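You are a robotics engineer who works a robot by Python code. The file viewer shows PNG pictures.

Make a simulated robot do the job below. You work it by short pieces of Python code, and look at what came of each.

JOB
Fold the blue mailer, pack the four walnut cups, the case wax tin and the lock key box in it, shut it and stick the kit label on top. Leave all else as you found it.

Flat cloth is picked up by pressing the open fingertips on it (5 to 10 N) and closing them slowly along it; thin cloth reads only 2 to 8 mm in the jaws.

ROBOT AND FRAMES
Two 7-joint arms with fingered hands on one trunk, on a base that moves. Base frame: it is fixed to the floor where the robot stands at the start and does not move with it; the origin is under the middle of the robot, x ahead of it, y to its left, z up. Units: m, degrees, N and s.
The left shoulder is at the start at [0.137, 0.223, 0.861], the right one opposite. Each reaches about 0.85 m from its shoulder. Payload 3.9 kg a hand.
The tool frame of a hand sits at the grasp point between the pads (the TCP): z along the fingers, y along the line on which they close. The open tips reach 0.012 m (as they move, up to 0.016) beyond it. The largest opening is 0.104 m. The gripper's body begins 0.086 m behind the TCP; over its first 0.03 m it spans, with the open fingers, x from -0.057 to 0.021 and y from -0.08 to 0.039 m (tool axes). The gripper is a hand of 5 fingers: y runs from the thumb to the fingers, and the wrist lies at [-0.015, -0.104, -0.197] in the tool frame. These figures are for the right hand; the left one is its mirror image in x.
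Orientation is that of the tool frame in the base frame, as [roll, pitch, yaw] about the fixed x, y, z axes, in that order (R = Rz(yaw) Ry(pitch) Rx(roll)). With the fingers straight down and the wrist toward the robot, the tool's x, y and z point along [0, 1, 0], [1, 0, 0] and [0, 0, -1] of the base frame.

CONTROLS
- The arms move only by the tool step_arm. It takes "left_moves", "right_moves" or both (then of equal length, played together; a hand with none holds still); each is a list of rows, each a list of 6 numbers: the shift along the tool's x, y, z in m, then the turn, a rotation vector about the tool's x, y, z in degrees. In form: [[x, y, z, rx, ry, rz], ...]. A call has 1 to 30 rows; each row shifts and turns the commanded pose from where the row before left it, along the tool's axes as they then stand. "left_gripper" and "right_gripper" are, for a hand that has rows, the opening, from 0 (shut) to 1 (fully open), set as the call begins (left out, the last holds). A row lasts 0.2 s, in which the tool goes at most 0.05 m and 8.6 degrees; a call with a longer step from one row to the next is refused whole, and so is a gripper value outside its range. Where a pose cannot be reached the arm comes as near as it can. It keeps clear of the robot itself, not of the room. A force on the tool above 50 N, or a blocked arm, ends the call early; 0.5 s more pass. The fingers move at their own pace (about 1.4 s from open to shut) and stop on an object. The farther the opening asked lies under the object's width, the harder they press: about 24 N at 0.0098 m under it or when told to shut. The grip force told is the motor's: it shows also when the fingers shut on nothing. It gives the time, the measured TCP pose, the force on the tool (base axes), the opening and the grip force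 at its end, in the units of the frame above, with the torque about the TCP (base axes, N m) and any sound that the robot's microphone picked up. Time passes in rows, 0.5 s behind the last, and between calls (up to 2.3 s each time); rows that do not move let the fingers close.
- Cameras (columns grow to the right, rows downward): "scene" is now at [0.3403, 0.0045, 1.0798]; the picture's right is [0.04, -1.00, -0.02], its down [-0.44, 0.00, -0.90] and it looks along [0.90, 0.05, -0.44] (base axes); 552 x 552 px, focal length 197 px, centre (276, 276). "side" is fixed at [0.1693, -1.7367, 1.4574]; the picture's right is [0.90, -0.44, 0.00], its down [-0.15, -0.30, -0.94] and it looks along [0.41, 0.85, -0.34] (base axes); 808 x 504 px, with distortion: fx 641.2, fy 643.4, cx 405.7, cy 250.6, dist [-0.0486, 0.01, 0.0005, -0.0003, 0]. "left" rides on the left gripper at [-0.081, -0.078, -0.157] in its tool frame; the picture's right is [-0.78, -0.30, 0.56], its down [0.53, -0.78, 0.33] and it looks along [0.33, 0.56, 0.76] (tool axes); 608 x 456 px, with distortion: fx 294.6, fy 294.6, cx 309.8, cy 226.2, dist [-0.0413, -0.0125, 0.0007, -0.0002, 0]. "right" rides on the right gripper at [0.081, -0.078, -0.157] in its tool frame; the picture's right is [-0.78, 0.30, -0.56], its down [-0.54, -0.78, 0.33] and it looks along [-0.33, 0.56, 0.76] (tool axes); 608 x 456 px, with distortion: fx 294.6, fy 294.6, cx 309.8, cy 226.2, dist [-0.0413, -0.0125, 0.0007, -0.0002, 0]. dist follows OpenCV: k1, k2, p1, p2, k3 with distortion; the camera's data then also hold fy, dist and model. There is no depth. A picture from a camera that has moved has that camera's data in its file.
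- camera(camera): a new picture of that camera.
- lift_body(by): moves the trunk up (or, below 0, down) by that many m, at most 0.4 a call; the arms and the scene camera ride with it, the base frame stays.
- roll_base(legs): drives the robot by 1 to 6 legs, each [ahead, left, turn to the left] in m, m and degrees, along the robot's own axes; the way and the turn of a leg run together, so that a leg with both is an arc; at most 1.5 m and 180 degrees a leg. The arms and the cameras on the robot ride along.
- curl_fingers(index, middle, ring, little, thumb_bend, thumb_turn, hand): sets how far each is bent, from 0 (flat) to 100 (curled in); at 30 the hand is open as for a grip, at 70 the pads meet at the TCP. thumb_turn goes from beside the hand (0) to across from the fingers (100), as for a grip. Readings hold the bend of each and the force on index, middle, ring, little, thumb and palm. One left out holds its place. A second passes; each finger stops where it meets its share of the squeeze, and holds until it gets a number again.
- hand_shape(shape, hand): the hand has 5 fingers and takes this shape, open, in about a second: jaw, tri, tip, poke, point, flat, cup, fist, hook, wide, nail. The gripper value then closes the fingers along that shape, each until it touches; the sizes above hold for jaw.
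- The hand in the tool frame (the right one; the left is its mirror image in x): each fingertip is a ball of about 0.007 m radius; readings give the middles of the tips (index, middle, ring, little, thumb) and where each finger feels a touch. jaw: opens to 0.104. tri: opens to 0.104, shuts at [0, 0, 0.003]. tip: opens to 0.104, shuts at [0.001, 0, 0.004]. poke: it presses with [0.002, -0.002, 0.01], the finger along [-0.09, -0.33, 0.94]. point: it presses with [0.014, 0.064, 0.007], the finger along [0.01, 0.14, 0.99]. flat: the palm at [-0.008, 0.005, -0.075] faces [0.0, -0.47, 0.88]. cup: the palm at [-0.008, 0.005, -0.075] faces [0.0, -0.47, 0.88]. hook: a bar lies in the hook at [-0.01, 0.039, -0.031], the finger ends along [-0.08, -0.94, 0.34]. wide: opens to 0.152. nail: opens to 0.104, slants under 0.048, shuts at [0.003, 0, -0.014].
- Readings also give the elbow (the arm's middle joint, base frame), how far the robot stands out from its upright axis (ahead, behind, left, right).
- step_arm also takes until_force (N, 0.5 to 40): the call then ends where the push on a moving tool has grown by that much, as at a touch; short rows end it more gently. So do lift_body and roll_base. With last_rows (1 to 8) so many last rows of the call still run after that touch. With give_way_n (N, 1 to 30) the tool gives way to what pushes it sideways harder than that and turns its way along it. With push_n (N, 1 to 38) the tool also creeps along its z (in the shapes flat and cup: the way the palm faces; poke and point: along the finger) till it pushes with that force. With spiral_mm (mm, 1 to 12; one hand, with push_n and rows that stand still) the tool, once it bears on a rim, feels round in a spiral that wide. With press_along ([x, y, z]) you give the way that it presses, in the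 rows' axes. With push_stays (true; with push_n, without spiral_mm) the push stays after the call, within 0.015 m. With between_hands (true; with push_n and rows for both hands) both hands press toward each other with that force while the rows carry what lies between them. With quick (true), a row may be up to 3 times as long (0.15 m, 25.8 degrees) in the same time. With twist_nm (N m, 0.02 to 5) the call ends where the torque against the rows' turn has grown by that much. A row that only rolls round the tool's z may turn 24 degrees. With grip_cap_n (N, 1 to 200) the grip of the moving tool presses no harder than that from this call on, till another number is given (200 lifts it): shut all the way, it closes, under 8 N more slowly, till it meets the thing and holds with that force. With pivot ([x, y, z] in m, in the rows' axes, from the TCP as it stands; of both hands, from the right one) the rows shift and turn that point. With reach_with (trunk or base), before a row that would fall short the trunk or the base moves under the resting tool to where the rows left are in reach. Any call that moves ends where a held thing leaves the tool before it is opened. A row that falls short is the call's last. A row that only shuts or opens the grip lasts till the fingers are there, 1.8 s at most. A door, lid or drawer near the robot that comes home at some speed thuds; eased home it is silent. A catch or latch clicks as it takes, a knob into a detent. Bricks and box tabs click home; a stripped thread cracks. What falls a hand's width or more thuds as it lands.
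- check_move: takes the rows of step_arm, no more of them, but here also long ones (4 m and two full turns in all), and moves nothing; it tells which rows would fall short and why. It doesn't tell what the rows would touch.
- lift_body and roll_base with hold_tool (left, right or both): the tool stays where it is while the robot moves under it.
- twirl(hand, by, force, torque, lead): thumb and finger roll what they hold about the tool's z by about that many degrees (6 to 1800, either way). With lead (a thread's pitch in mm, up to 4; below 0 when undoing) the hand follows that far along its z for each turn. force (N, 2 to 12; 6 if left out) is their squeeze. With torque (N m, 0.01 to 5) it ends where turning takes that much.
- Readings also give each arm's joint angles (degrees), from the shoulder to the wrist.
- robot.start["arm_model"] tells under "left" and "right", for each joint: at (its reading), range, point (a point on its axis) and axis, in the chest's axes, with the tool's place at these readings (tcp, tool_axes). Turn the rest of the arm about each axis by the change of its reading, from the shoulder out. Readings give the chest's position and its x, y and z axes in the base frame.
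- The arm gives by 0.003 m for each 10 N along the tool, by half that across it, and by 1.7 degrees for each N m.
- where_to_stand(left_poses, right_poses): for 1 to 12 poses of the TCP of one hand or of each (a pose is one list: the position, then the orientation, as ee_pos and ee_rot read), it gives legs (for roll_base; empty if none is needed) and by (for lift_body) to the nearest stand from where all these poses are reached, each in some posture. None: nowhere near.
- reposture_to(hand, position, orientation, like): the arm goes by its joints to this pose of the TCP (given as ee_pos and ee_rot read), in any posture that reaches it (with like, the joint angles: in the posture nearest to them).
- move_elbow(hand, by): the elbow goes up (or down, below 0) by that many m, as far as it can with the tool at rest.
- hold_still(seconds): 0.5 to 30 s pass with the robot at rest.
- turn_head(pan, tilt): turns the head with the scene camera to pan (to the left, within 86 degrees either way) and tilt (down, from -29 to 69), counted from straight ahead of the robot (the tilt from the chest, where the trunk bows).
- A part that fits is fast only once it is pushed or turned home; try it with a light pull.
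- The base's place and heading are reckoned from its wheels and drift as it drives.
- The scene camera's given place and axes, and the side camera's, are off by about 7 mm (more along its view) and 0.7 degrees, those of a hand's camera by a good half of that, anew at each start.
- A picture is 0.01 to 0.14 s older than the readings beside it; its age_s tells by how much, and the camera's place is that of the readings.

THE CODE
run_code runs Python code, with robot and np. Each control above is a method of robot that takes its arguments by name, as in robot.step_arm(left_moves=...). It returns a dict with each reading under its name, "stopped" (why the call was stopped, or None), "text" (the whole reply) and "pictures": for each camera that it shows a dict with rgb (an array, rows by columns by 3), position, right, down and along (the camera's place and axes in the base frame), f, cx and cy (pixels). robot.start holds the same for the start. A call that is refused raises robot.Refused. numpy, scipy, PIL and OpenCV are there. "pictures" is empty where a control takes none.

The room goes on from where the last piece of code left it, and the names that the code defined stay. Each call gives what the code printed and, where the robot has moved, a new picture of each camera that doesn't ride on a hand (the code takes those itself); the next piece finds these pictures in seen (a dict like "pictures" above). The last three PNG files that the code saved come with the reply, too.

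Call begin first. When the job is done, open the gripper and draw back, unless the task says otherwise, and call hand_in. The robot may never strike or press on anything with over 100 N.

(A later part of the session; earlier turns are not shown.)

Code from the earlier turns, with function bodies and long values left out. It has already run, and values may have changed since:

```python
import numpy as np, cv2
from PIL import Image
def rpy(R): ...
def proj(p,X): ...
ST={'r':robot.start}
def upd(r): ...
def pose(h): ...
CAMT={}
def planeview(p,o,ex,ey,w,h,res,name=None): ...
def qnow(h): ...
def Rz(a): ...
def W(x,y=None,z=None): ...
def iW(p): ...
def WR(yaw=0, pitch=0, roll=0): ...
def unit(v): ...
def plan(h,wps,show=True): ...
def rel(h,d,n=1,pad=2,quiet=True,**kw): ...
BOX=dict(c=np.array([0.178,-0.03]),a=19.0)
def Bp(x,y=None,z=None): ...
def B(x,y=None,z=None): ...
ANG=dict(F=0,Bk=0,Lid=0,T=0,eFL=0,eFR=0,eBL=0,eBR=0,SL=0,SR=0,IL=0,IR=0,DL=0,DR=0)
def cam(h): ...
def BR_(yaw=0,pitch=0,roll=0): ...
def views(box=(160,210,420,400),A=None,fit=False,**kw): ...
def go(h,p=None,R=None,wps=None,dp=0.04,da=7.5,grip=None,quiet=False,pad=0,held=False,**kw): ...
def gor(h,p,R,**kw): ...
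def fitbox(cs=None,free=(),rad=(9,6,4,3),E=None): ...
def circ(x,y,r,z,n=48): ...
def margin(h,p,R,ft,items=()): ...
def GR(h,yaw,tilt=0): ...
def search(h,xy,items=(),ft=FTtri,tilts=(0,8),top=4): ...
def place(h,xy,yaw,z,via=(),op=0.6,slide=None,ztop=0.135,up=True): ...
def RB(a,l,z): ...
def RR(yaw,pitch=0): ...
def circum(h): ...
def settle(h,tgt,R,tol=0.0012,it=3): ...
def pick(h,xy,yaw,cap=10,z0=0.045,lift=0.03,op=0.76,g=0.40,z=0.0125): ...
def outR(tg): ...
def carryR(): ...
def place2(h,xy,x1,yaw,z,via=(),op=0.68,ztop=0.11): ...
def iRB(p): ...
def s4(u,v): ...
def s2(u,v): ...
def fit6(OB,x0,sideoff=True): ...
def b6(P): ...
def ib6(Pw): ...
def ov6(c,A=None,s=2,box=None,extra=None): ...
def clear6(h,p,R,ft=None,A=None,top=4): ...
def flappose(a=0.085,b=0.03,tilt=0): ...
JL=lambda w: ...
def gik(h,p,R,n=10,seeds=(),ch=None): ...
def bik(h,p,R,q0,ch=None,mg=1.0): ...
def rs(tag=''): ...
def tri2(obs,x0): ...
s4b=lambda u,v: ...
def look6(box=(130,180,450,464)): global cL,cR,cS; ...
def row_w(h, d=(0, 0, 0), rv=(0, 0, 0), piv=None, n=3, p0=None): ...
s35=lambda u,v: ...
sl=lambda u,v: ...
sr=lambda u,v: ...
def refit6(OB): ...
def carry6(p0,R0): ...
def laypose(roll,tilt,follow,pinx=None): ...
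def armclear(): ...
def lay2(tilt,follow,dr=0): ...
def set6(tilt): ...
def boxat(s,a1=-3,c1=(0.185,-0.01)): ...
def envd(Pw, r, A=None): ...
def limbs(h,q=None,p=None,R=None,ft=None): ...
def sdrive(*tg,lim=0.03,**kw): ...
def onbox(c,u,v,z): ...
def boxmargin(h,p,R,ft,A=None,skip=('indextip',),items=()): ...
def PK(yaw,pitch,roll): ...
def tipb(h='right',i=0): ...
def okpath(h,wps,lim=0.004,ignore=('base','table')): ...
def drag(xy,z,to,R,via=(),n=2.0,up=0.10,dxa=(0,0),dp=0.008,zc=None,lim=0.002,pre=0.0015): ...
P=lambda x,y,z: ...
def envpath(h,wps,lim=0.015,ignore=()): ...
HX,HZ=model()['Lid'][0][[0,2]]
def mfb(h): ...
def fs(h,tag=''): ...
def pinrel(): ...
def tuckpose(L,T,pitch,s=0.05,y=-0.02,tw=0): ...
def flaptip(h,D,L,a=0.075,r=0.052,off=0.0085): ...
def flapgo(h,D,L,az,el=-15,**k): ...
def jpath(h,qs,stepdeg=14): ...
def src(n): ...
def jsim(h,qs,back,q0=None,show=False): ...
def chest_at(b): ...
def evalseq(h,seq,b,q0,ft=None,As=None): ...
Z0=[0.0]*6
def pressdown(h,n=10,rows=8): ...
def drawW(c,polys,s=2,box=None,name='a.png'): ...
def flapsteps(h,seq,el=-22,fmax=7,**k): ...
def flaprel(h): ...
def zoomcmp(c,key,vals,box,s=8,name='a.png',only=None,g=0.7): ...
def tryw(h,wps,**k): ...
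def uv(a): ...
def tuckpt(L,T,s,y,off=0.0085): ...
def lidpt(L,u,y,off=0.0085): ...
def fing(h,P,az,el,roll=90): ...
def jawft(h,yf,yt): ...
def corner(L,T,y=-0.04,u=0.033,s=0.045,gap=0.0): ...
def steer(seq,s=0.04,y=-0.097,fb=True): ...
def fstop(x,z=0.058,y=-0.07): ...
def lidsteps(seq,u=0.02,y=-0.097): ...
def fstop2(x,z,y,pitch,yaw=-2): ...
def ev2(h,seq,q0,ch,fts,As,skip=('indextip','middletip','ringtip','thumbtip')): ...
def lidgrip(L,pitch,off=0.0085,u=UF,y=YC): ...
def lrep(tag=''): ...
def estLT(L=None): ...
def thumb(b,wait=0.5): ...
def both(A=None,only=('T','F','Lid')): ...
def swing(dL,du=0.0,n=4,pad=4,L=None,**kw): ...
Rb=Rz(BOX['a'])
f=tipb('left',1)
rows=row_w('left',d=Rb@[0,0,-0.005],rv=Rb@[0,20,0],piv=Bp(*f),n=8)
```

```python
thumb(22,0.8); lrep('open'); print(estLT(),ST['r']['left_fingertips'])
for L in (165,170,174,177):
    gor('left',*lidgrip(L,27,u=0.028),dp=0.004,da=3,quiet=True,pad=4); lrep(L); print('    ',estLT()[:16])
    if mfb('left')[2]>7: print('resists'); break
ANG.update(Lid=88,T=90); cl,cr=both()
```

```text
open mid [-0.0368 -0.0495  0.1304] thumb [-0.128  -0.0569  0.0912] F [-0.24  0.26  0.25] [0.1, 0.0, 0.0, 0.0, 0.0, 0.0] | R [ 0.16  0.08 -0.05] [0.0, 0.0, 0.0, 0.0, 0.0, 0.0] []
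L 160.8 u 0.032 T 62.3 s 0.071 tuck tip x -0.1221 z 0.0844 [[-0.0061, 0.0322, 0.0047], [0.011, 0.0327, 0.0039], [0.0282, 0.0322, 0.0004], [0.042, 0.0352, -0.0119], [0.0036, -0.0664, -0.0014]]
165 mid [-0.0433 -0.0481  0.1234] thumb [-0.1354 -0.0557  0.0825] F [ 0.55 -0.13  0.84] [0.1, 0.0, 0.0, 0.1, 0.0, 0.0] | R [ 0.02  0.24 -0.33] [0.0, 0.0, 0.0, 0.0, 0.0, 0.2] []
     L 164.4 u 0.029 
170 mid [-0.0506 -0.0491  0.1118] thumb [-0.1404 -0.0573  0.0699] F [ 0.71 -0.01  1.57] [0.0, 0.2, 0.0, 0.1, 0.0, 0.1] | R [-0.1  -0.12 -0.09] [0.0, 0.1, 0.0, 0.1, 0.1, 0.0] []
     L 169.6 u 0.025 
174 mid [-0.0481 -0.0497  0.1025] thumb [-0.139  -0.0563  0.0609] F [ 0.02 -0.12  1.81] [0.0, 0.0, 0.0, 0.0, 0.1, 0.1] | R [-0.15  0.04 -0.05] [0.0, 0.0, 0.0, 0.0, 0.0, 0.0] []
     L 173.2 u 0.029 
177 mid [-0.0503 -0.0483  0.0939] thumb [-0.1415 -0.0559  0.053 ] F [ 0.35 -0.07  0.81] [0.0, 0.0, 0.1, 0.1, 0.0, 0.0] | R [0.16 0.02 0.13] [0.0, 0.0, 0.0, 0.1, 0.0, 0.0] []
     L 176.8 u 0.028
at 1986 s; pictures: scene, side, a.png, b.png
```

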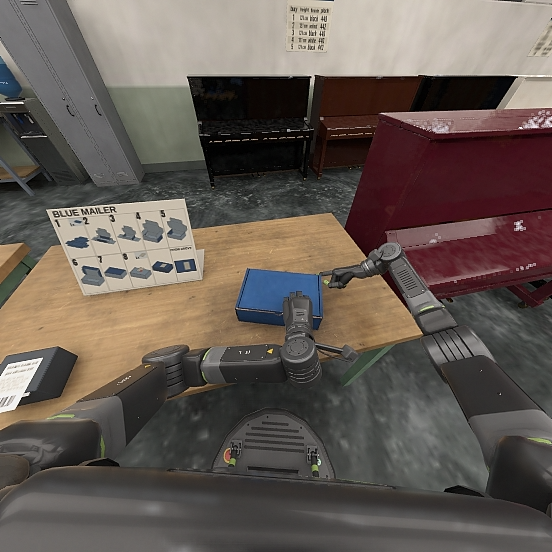

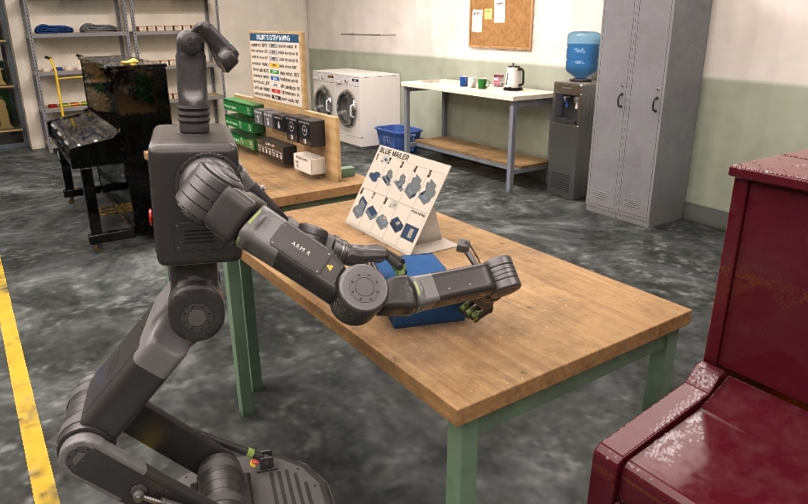

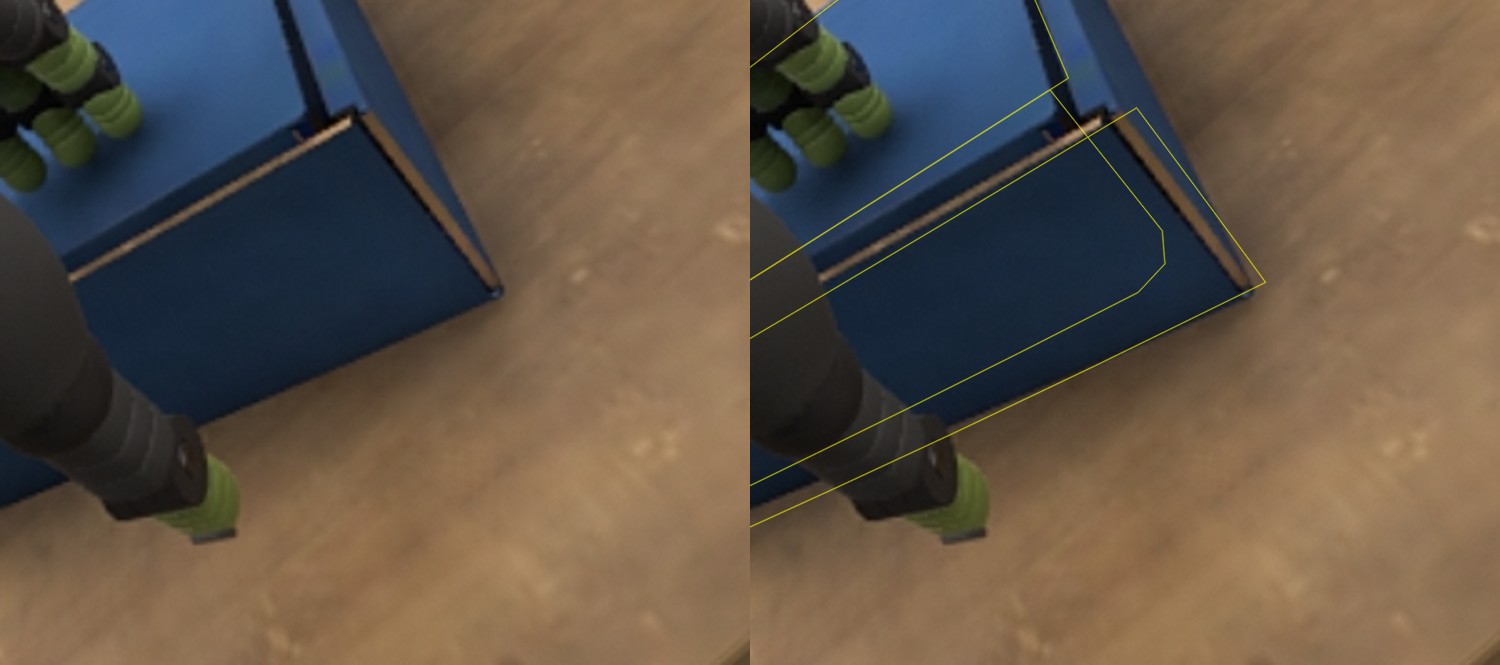

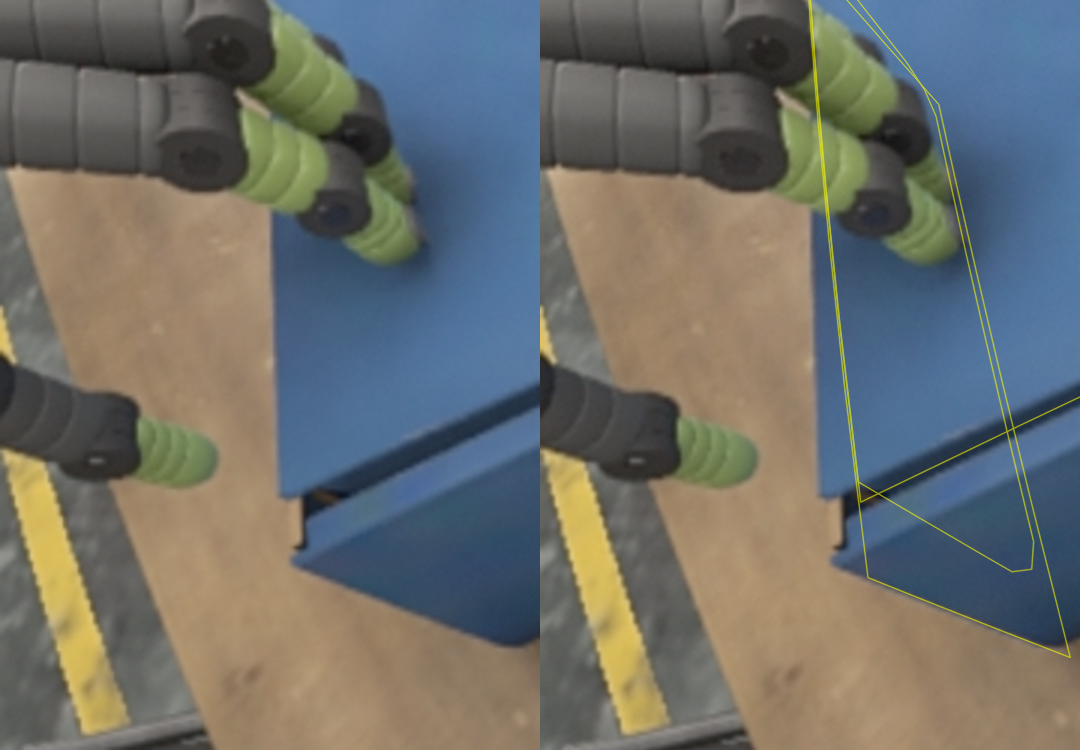

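```python
for k in range(6):
    r=rel('left',(0,0,-0.003),n=1,pad=3); lrep('down'); 
    if mfb('left')[2]>5: break
print(estLT()[:16])
upd(robot.hold_still(seconds=3)); lrep('held')
cl,cr=both(); Image.open('b.png').crop((0,0,540,750)).save('c.png')
rel('left',(0,0,0.035),n=4,pad=3); lrep('lifted')
upd(robot.hold_still(seconds=2))
ANG.update(Lid=90,T=88); cl,cr=both()
```

```text
down mid [-0.054  -0.0491  0.0894] thumb [-0.1417 -0.0558  0.0493] F [ 0.44 -0.08  1.89] [0.0, 1.7, 0.0, 0.0, 0.0, 0.0] | R [-0.08  0.02  0.01] [0.1, 0.1, 0.0, 0.0, 0.0, 0.0] []
down mid [-0.0536 -0.0481  0.0859] thumb [-0.1418 -0.055   0.0459] F [ 0.35 -0.24  1.29] [0.1, 0.0, 0.1, 0.1, 0.0, 0.0] | R [-0.11  0.05 -0.13] [0.0, 0.1, 0.1, 0.0, 0.0, 0.1] []
down mid [-0.051  -0.0494  0.0843] thumb [-0.1422 -0.0559  0.044 ] F [0.56 0.14 1.68] [0.0, 2.6, 0.0, 0.0, 0.0, 0.0] | R [-0.09  0.17 -0.15] [0.0, 0.0, 0.0, 0.1, 0.0, 0.0] []
down mid [-0.0524 -0.0491  0.0836] thumb [-0.1423 -0.056   0.0424] F [-1.58  0.53  7.23] [0.1, 6.5, 0.1, 0.0, 0.1, 0.0] | R [-0.17 -0.05 -0.22] [0.0, 0.0, 0.0, 0.0, 0.0, 0.1] []
L 181.0 u 0.027 
held mid [-0.052  -0.0497  0.085 ] thumb [-0.1416 -0.0564  0.0425] F [-1.37  0.2   6.47] [0.1, 6.1, 0.1, 0.1, 0.0, 0.1] | R [0.07 0.12 0.08] [0.0, 0.1, 0.1, 0.0, 0.0, 0.1] []
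lifted mid [-0.0506 -0.049   0.1159] thumb [-0.1416 -0.0556  0.076 ] F [ 0.04 -0.01  0.45] [0.1, 0.1, 0.0, 0.1, 0.0, 0.1] | R [ 0.01 -0.04  0.08] [0.0, 0.0, 0.0, 0.1, 0.0, 0.0] []
at 1998 s; pictures: scene, side, c.png, a.png, b.png
```

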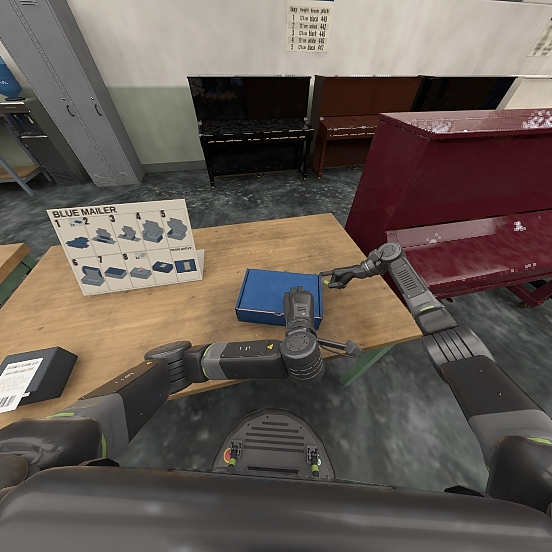

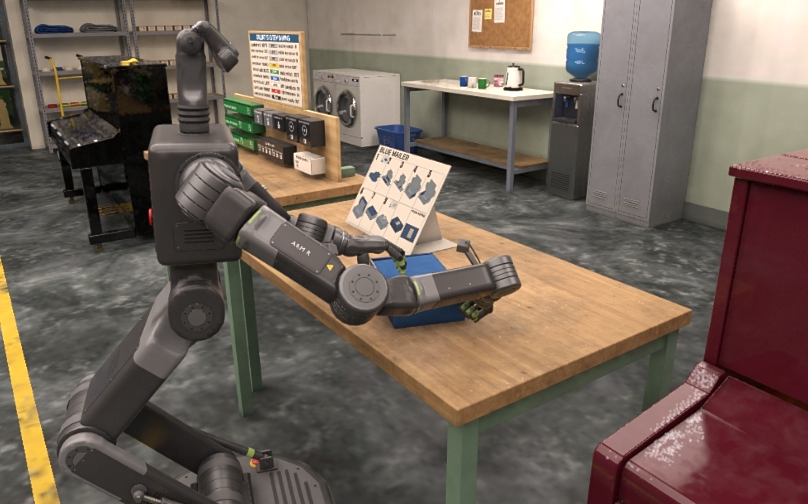

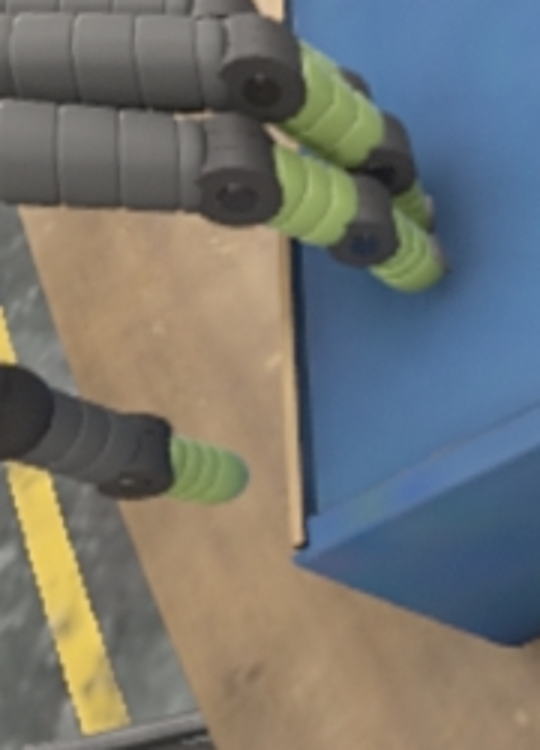

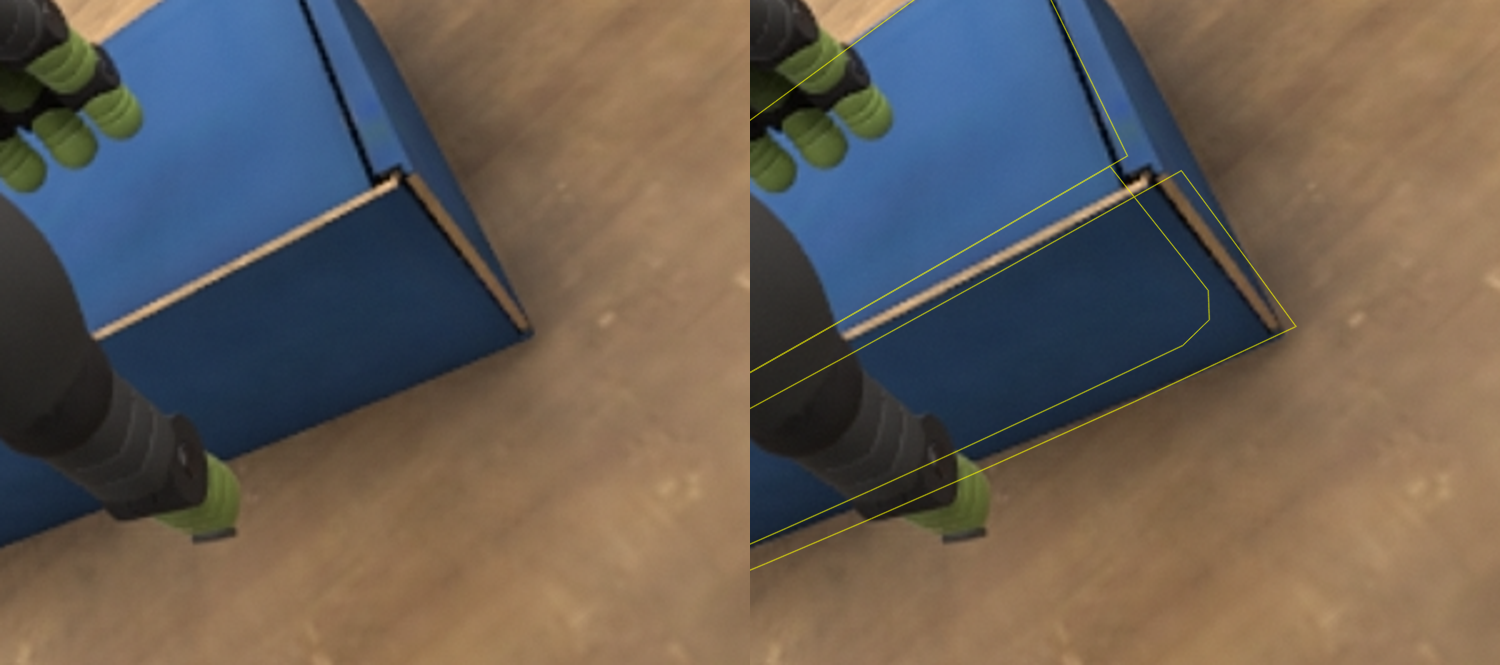

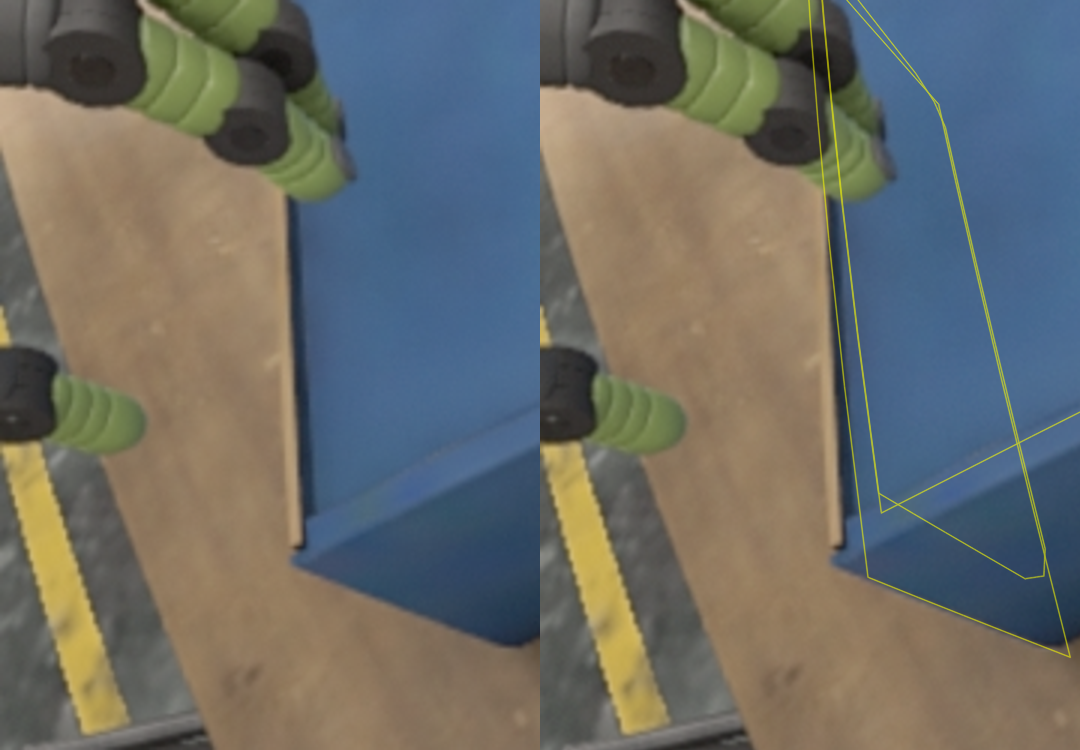

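```python
ANG.update(Lid=91.5,T=87)
wr=[fing('right',(0.115,-0.115,0.06),87,-38,60),fing('right',(0.11,-0.15,0.15),84,-36,65),fing('right',(0.04,-0.22,0.19),75,-26,80)]
envpath('right',wr,lim=-0.004); go('right',wps=wr,dp=0.02,da=5,quiet=True); print(qnow('right'))
wl=[(B(-0.07,0.0,0.17),BR_(-15,20)),(B(-0.05,0.12,0.2),BR_(-45,20))]
plan('left',wl); envpath('left',wl,lim=0.015); go('left',wps=wl,dp=0.025,da=6,quiet=True,pad=1); print(qnow('left'))
ED4=[('F',0,3),('SL',0,3),('SR',0,3),('SL',0,1),('SR',0,1),('SL',2,3),('SR',2,3),('SL',1,2),('SR',1,2),('Bk',1,2),('Bk',0,3)]
cs=fitbox(E=ED4); views(box=(200,220,380,370))
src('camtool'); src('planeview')
```

```text
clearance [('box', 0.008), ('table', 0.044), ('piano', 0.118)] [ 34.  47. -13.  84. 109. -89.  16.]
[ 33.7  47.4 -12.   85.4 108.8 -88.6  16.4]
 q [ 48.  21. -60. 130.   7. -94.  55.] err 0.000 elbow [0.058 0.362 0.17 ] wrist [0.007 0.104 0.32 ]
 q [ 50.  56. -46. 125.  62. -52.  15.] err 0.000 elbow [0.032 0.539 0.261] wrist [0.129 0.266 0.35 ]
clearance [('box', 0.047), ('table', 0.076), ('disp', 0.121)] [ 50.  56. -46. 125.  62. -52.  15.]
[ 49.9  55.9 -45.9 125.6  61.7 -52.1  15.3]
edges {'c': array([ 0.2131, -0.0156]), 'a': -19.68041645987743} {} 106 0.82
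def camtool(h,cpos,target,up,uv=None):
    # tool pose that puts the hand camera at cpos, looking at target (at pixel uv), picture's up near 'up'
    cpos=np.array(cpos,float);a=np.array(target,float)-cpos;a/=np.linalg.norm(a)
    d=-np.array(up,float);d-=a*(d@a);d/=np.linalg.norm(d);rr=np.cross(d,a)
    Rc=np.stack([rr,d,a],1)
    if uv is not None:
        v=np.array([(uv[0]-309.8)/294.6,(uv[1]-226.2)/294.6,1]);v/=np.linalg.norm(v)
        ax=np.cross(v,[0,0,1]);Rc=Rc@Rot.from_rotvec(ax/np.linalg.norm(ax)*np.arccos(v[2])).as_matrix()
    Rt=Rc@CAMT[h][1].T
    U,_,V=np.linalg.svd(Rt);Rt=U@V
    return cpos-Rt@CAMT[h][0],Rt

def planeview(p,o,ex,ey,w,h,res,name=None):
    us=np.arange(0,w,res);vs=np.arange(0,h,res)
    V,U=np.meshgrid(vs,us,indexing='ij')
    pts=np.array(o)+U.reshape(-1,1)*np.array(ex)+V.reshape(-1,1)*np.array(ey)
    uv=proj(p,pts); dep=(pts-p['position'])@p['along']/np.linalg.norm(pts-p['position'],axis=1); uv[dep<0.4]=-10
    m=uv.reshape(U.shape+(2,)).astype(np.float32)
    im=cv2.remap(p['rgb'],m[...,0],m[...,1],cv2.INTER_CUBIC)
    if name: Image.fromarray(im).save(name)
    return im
at 2004 s; pictures: scene, side, a.png, b.png
```

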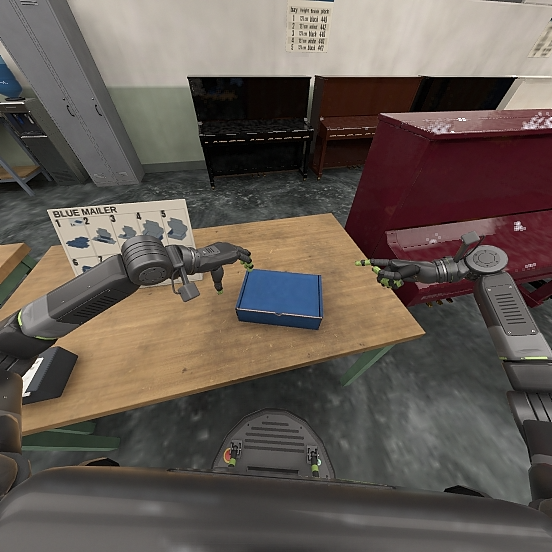

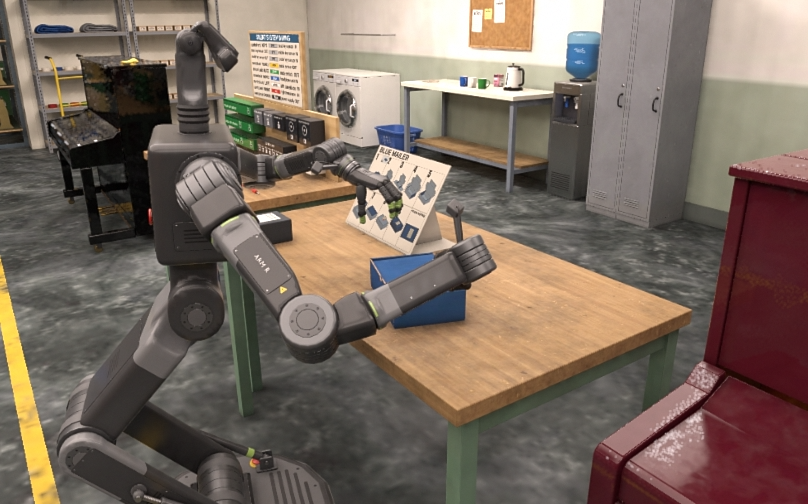

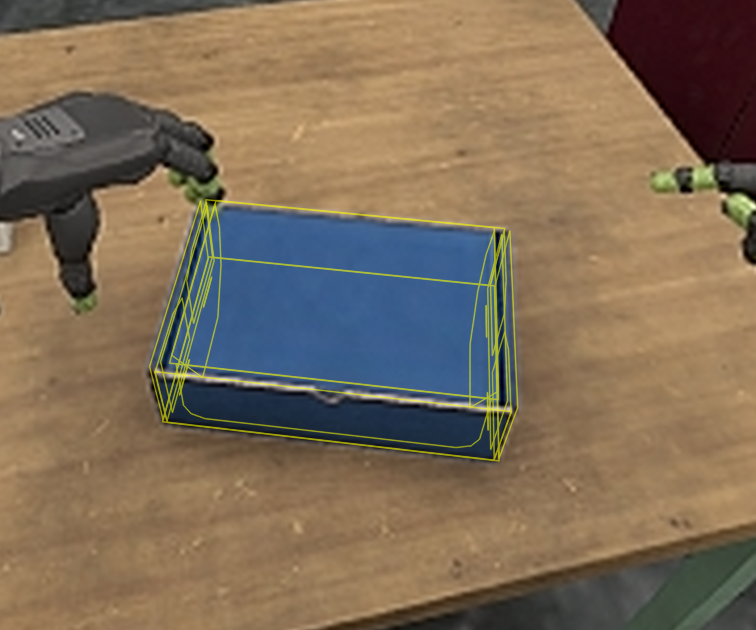

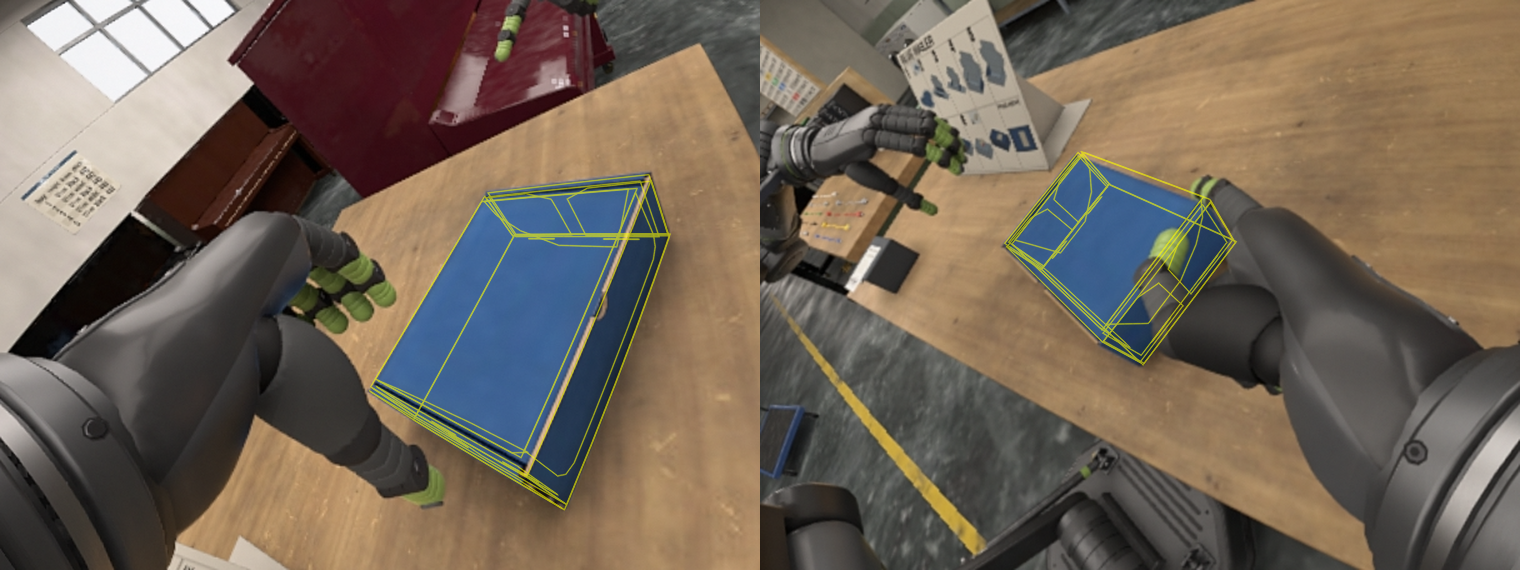

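```python
upd(robot.hand_shape(shape='jaw',hand='left')); upd(robot.step_arm(left_moves=[Z0]*4,left_gripper=0.6))
tgt=W(0.42,0.325,0.06); best=[]
for tp in ((0.22,0.36,0.15),(0.24,0.40,0.14),(0.2,0.33,0.16),(0.25,0.44,0.15)):
  for yaw in (-15,0,15,30):
    for pitch in (15,25,40):
        R=WR(yaw,pitch); p=W(*tp); cpos=p+R@CAMT['left'][0]; v=(R@CAMT['left'][1]).T@(tgt-cpos); u=(309.8+294.6*v[0]/v[2],226.2+294.6*v[1]/v[2])
        q,e=bik('left',p,R,qnow('left'),mg=4)
        if e<1e-3 and 380<u[0]<560 and 60<u[1]<400: best.append((round(np.linalg.norm(v),3),tp,yaw,pitch,np.round(u),q.round()))
for b_ in sorted(best,key=lambda t:t[0])[:8]: print(b_)
```

```text
(np.float64(0.318), (0.25, 0.44, 0.15), 30, 25, array([548., 158.]), array([ 23.,  79., -37., 131.,   9., -91.,  96.]))
(np.float64(0.319), (0.25, 0.44, 0.15), 30, 15, array([531., 137.]), array([ 31.,  81., -40., 128.,  25., -88.,  92.]))
(np.float64(0.324), (0.24, 0.4, 0.14), 30, 15, array([475., 136.]), array([ 32.,  72., -40., 130.,  20., -97.,  91.]))
(np.float64(0.325), (0.24, 0.4, 0.14), 30, 40, array([515., 191.]), array([ -2.,  41., -13., 133., -34., -88.,  68.]))
(np.float64(0.326), (0.24, 0.4, 0.14), 30, 25, array([490., 158.]), array([  23.,   67.,  -36.,  133.,    3., -100.,   90.]))
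(np.float64(0.342), (0.25, 0.44, 0.15), 15, 15, array([469., 136.]), array([ 36.,  92., -49., 129.,  27., -65.,  89.]))
(np.float64(0.343), (0.25, 0.44, 0.15), 15, 40, array([512., 195.]), array([-12.,  22.,  21., 133.,  -9., -55.,  33.]))
(np.float64(0.344), (0.25, 0.44, 0.15), 15, 25, array([485., 160.]), array([ 14.,  94., -36., 132.,   8., -67., 102.]))
at 2007 s; pictures: scene, side
```

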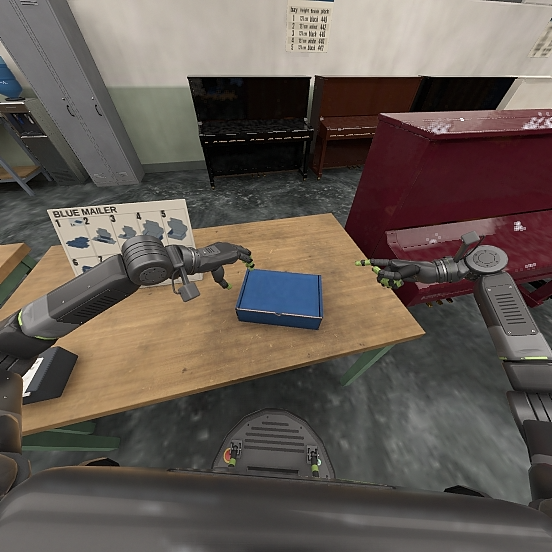

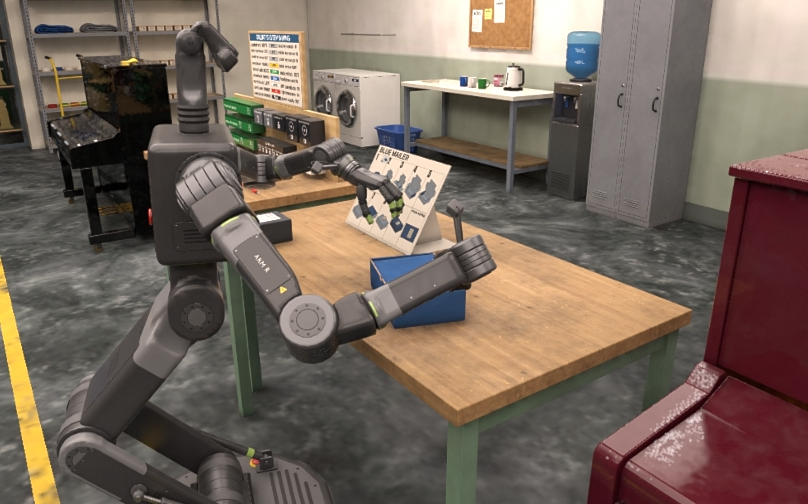

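```python
sdrive((-0.44,0.17,-16),(-0.46,0.46,0),lim=0.03)
upd(robot.turn_head(pan=20,tilt=48))
c=cam('scene'); print(qnow('left'),qnow('right'),iW(pose('left')[0]).round(3),iW(pose('right')[0]).round(3))
u=proj(c,W(0.1,0.665,0.07))[0]; print(u)
Image.fromarray(c['rgb']).crop((int(u[0])-70,int(u[1])-60,int(u[0])+70,int(u[1])+60)).resize((980,840),Image.BICUBIC).save('a.png')
```

```text
drive clearance [('left-box', 0.096), ('left-disp', 0.103), ('right-piano', 0.122)]
base [-0.452  0.446 -0.2  ] None ['stops so far: 1, the hardest at 54 N']
[ 49.9  55.7 -46.  125.5  61.5 -52.1  15.4] [ 33.8  47.4 -12.1  85.1 108.9 -88.8  16.1] [-0.001  0.564  0.2  ] [-0.019  0.194  0.188]
[270.3795 260.632 ]
at 2013 s; pictures: scene, side, a.png
```

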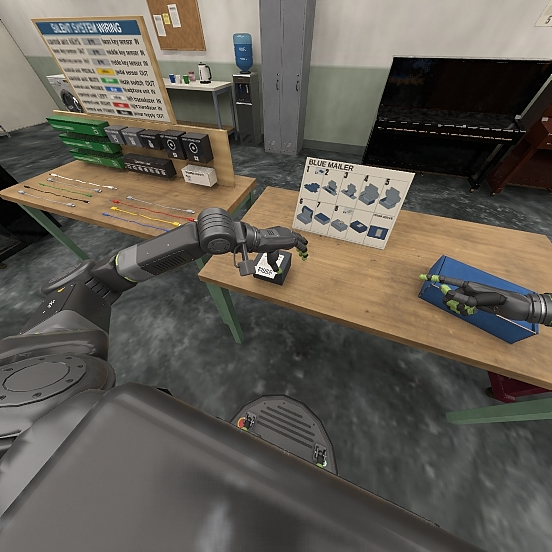

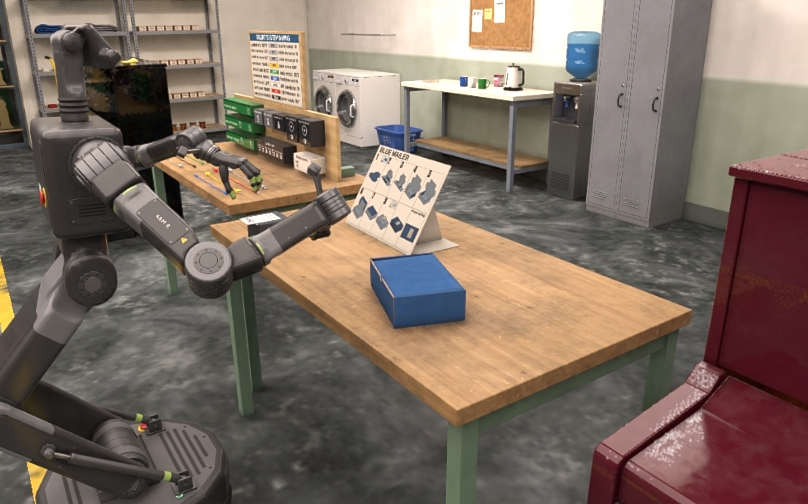

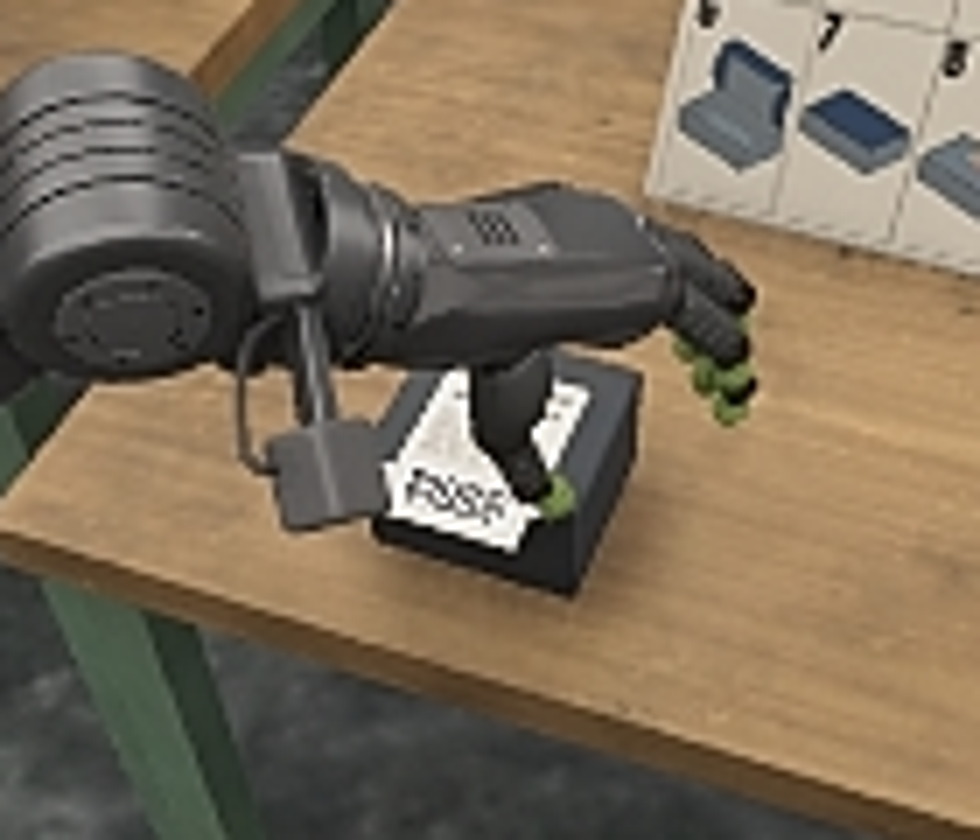

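```python
wl=[(W(0.03,0.70,0.19),WR(-30,22)),(W(0.06,0.735,0.15),WR(0,28))]
plan('left',wl); envpath('left',wl,lim=0.02)
wr=[(W(0.02,0.2,0.22),WR(55,20)),(W(0.12,0.24,0.2),WR(20,20)),(W(0.24,0.255,0.13),WR(0,35))]
plan('right',wr); envpath('right',wr,lim=0.02)
go('left',wps=wl,dp=0.03,da=6,quiet=True,pad=2); print(qnow('left'))
go('right',wps=wr,dp=0.03,da=6,quiet=True,pad=2); print(qnow('right'))
cl,cr=cam('left'),cam('right'); SNAPL=[cl]
Image.fromarray(cl['rgb']).resize((1216,912),Image.BICUBIC).save('a.png')
ey=unit(W(0.39,0.26,0)-W(0.52,0.26,0.27)); ex=unit(W(0,-1,0)-W(0,0,0))
planeview(cr,W(0.52,0.53,0.27)+ey*0.14,ex,ey,0.29,0.17,0.00025,name='b.png')
```

```text
q [ 40.  73. -40. 121.  63. -38.  18.] err 0.000 elbow [-0.35   0.981  0.307] wrist [-0.11   0.798  0.334]
 q [ 26.  62. -34. 124.  13. -56.  59.] err 0.000 elbow [-0.346  0.954  0.238] wrist [-0.125  0.75   0.275]
clearance [('disp', 0.04), ('table', 0.12), ('table2', 0.282)] [ 27.  62. -34. 124.  13. -56.  59.]
 q [ 34.  49.  -8. 107.  89. -75. -28.] err 0.000 elbow [-0.306 -0.02   0.206] wrist [-0.063  0.056  0.37 ]
 q [ 42.  36. -23. 107.  41. -69.  13.] err 0.000 elbow [-0.249  0.038  0.186] wrist [-0.031  0.169  0.349]
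 q [ 39.  16. -24.  83.  -2. -45.  29.] err 0.000 elbow [-0.23   0.142  0.139] wrist [0.041 0.24  0.232]
clearance [('box', 0.118), ('table', 0.154), ('card', 0.158)] [ 39.  15. -23.  83.  -2. -45.  29.]
[ 24.9  61.9 -32.4 124.4  12.2 -56.   59.4]
[ 38.8  15.2 -22.4  83.6  -1.7 -44.8  28. ]
at 2021 s; pictures: scene, side, a.png, b.png
```

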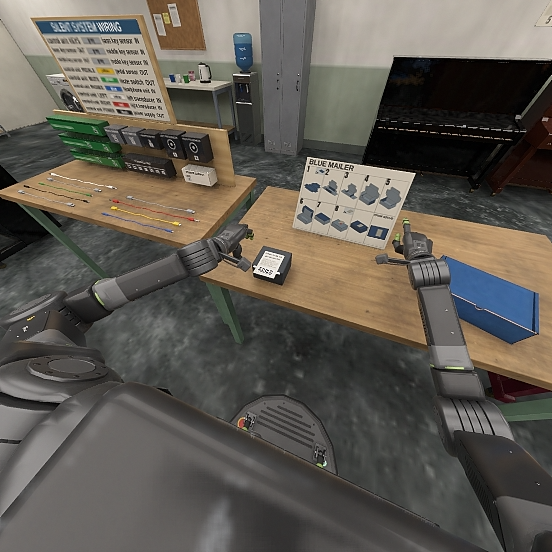

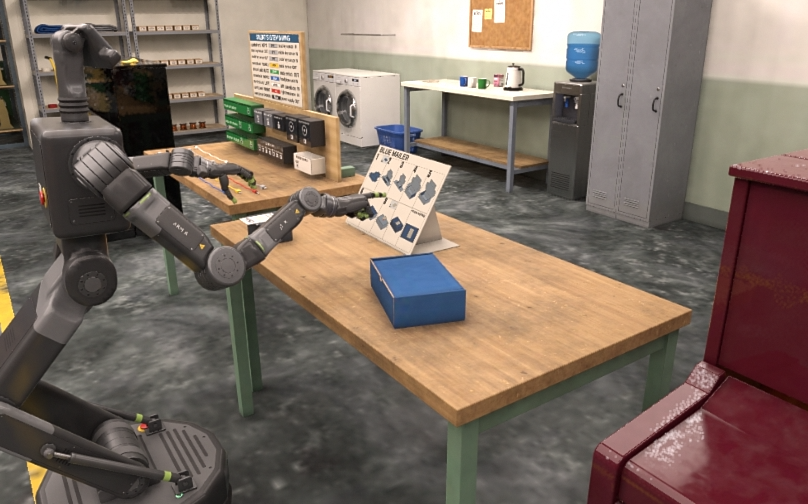

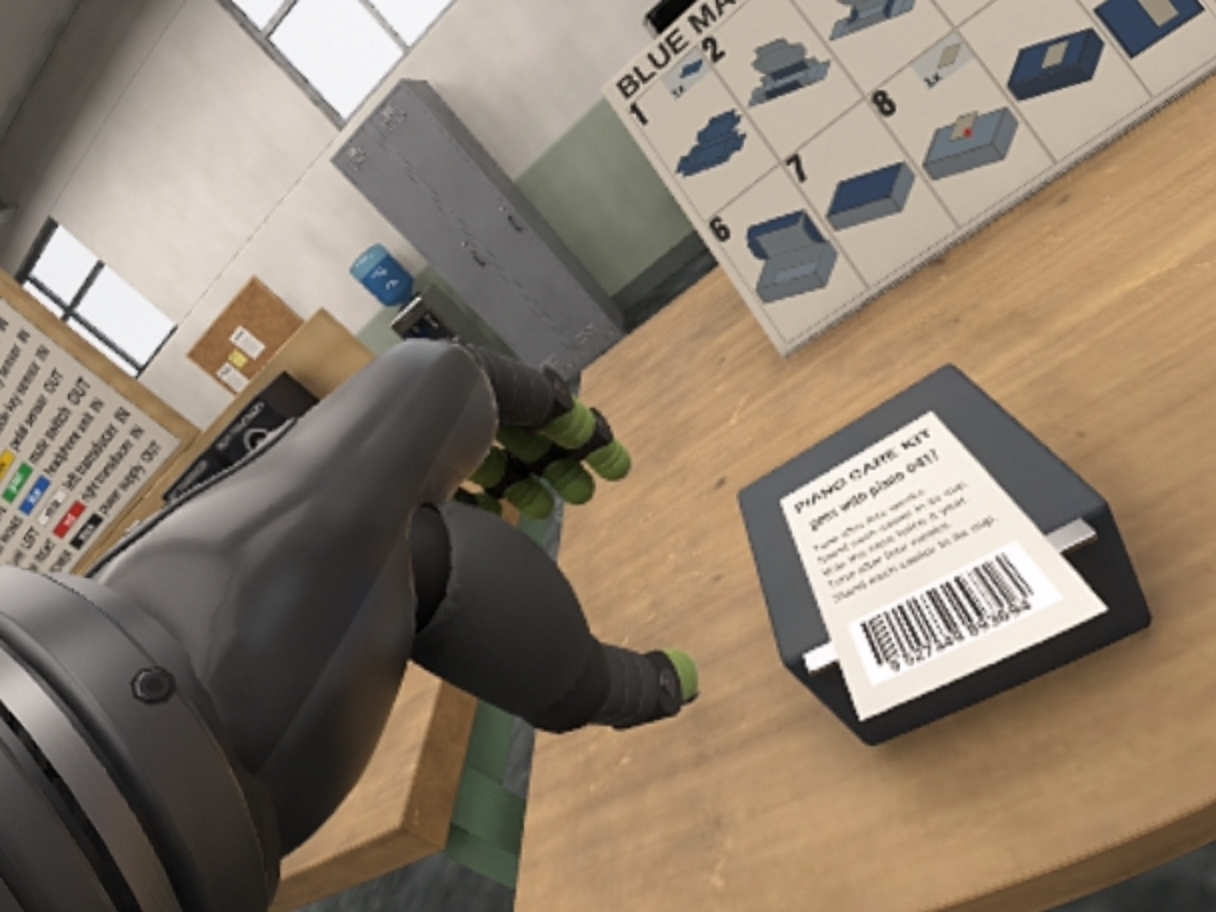

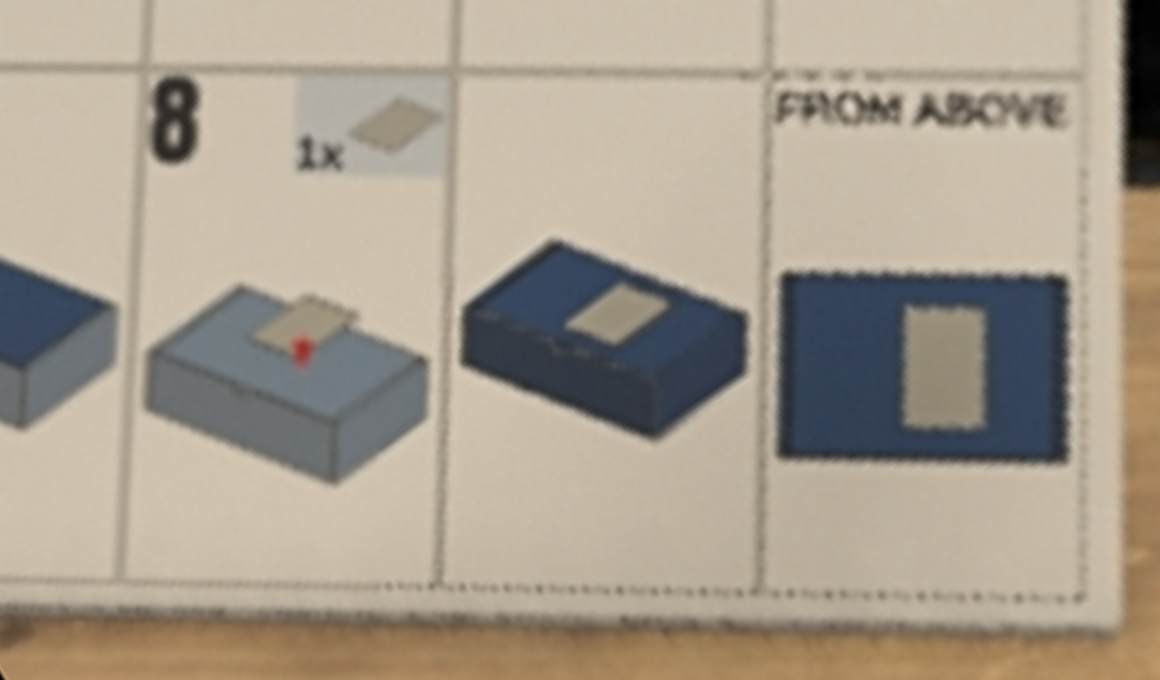

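```python
wr=[(W(0.08,0.24,0.2),WR(10,25))]; envpath('right',wr); go('right',wps=wr,dp=0.03,quiet=True)
wl=[(W(-0.01,0.72,0.15),WR(0,45)),(W(-0.025,0.70,0.10),WR(0,68))]
plan('left',wl); envpath('left',wl,lim=0.012)
go('left',wps=wl,dp=0.02,da=5,quiet=True,pad=2); print(qnow('left'),iW(ST['r']['left_elbow']))
cl2=cam('left'); SNAPL.append(cl2); cS=cam('scene')
Image.fromarray(cl2['rgb']).resize((1216,912),Image.BICUBIC).save('a.png')
Image.fromarray(cS['rgb']).crop((240,235,300,290)).resize((900,825),Image.BICUBIC).save('b.png')
```

```text
clearance [('box', 0.123), ('table', 0.169), ('card', 0.184)] [ 31.  33. -17. 121.  25. -74.  23.]
 q [ -4.  62. -24. 136. -29. -51.  82.] err 0.000 elbow [-0.426  0.96   0.221] wrist [-0.223  0.735  0.216]
 q [-16.  41. -24. 118. -96. -43. 120.] err 0.000 elbow [-0.492  0.883  0.137] wrist [-0.247  0.715  0.077]
clearance [('disp', 0.037), ('table', 0.059), ('table2', 0.291)] [-16.  41. -24. 118. -96. -43. 120.]
[-16.1  41.6 -24.2 118.4 -96.5 -43.5 120.8] [-0.4885  0.8868  0.1389]
at 2026 s; pictures: scene, side, a.png, b.png
```

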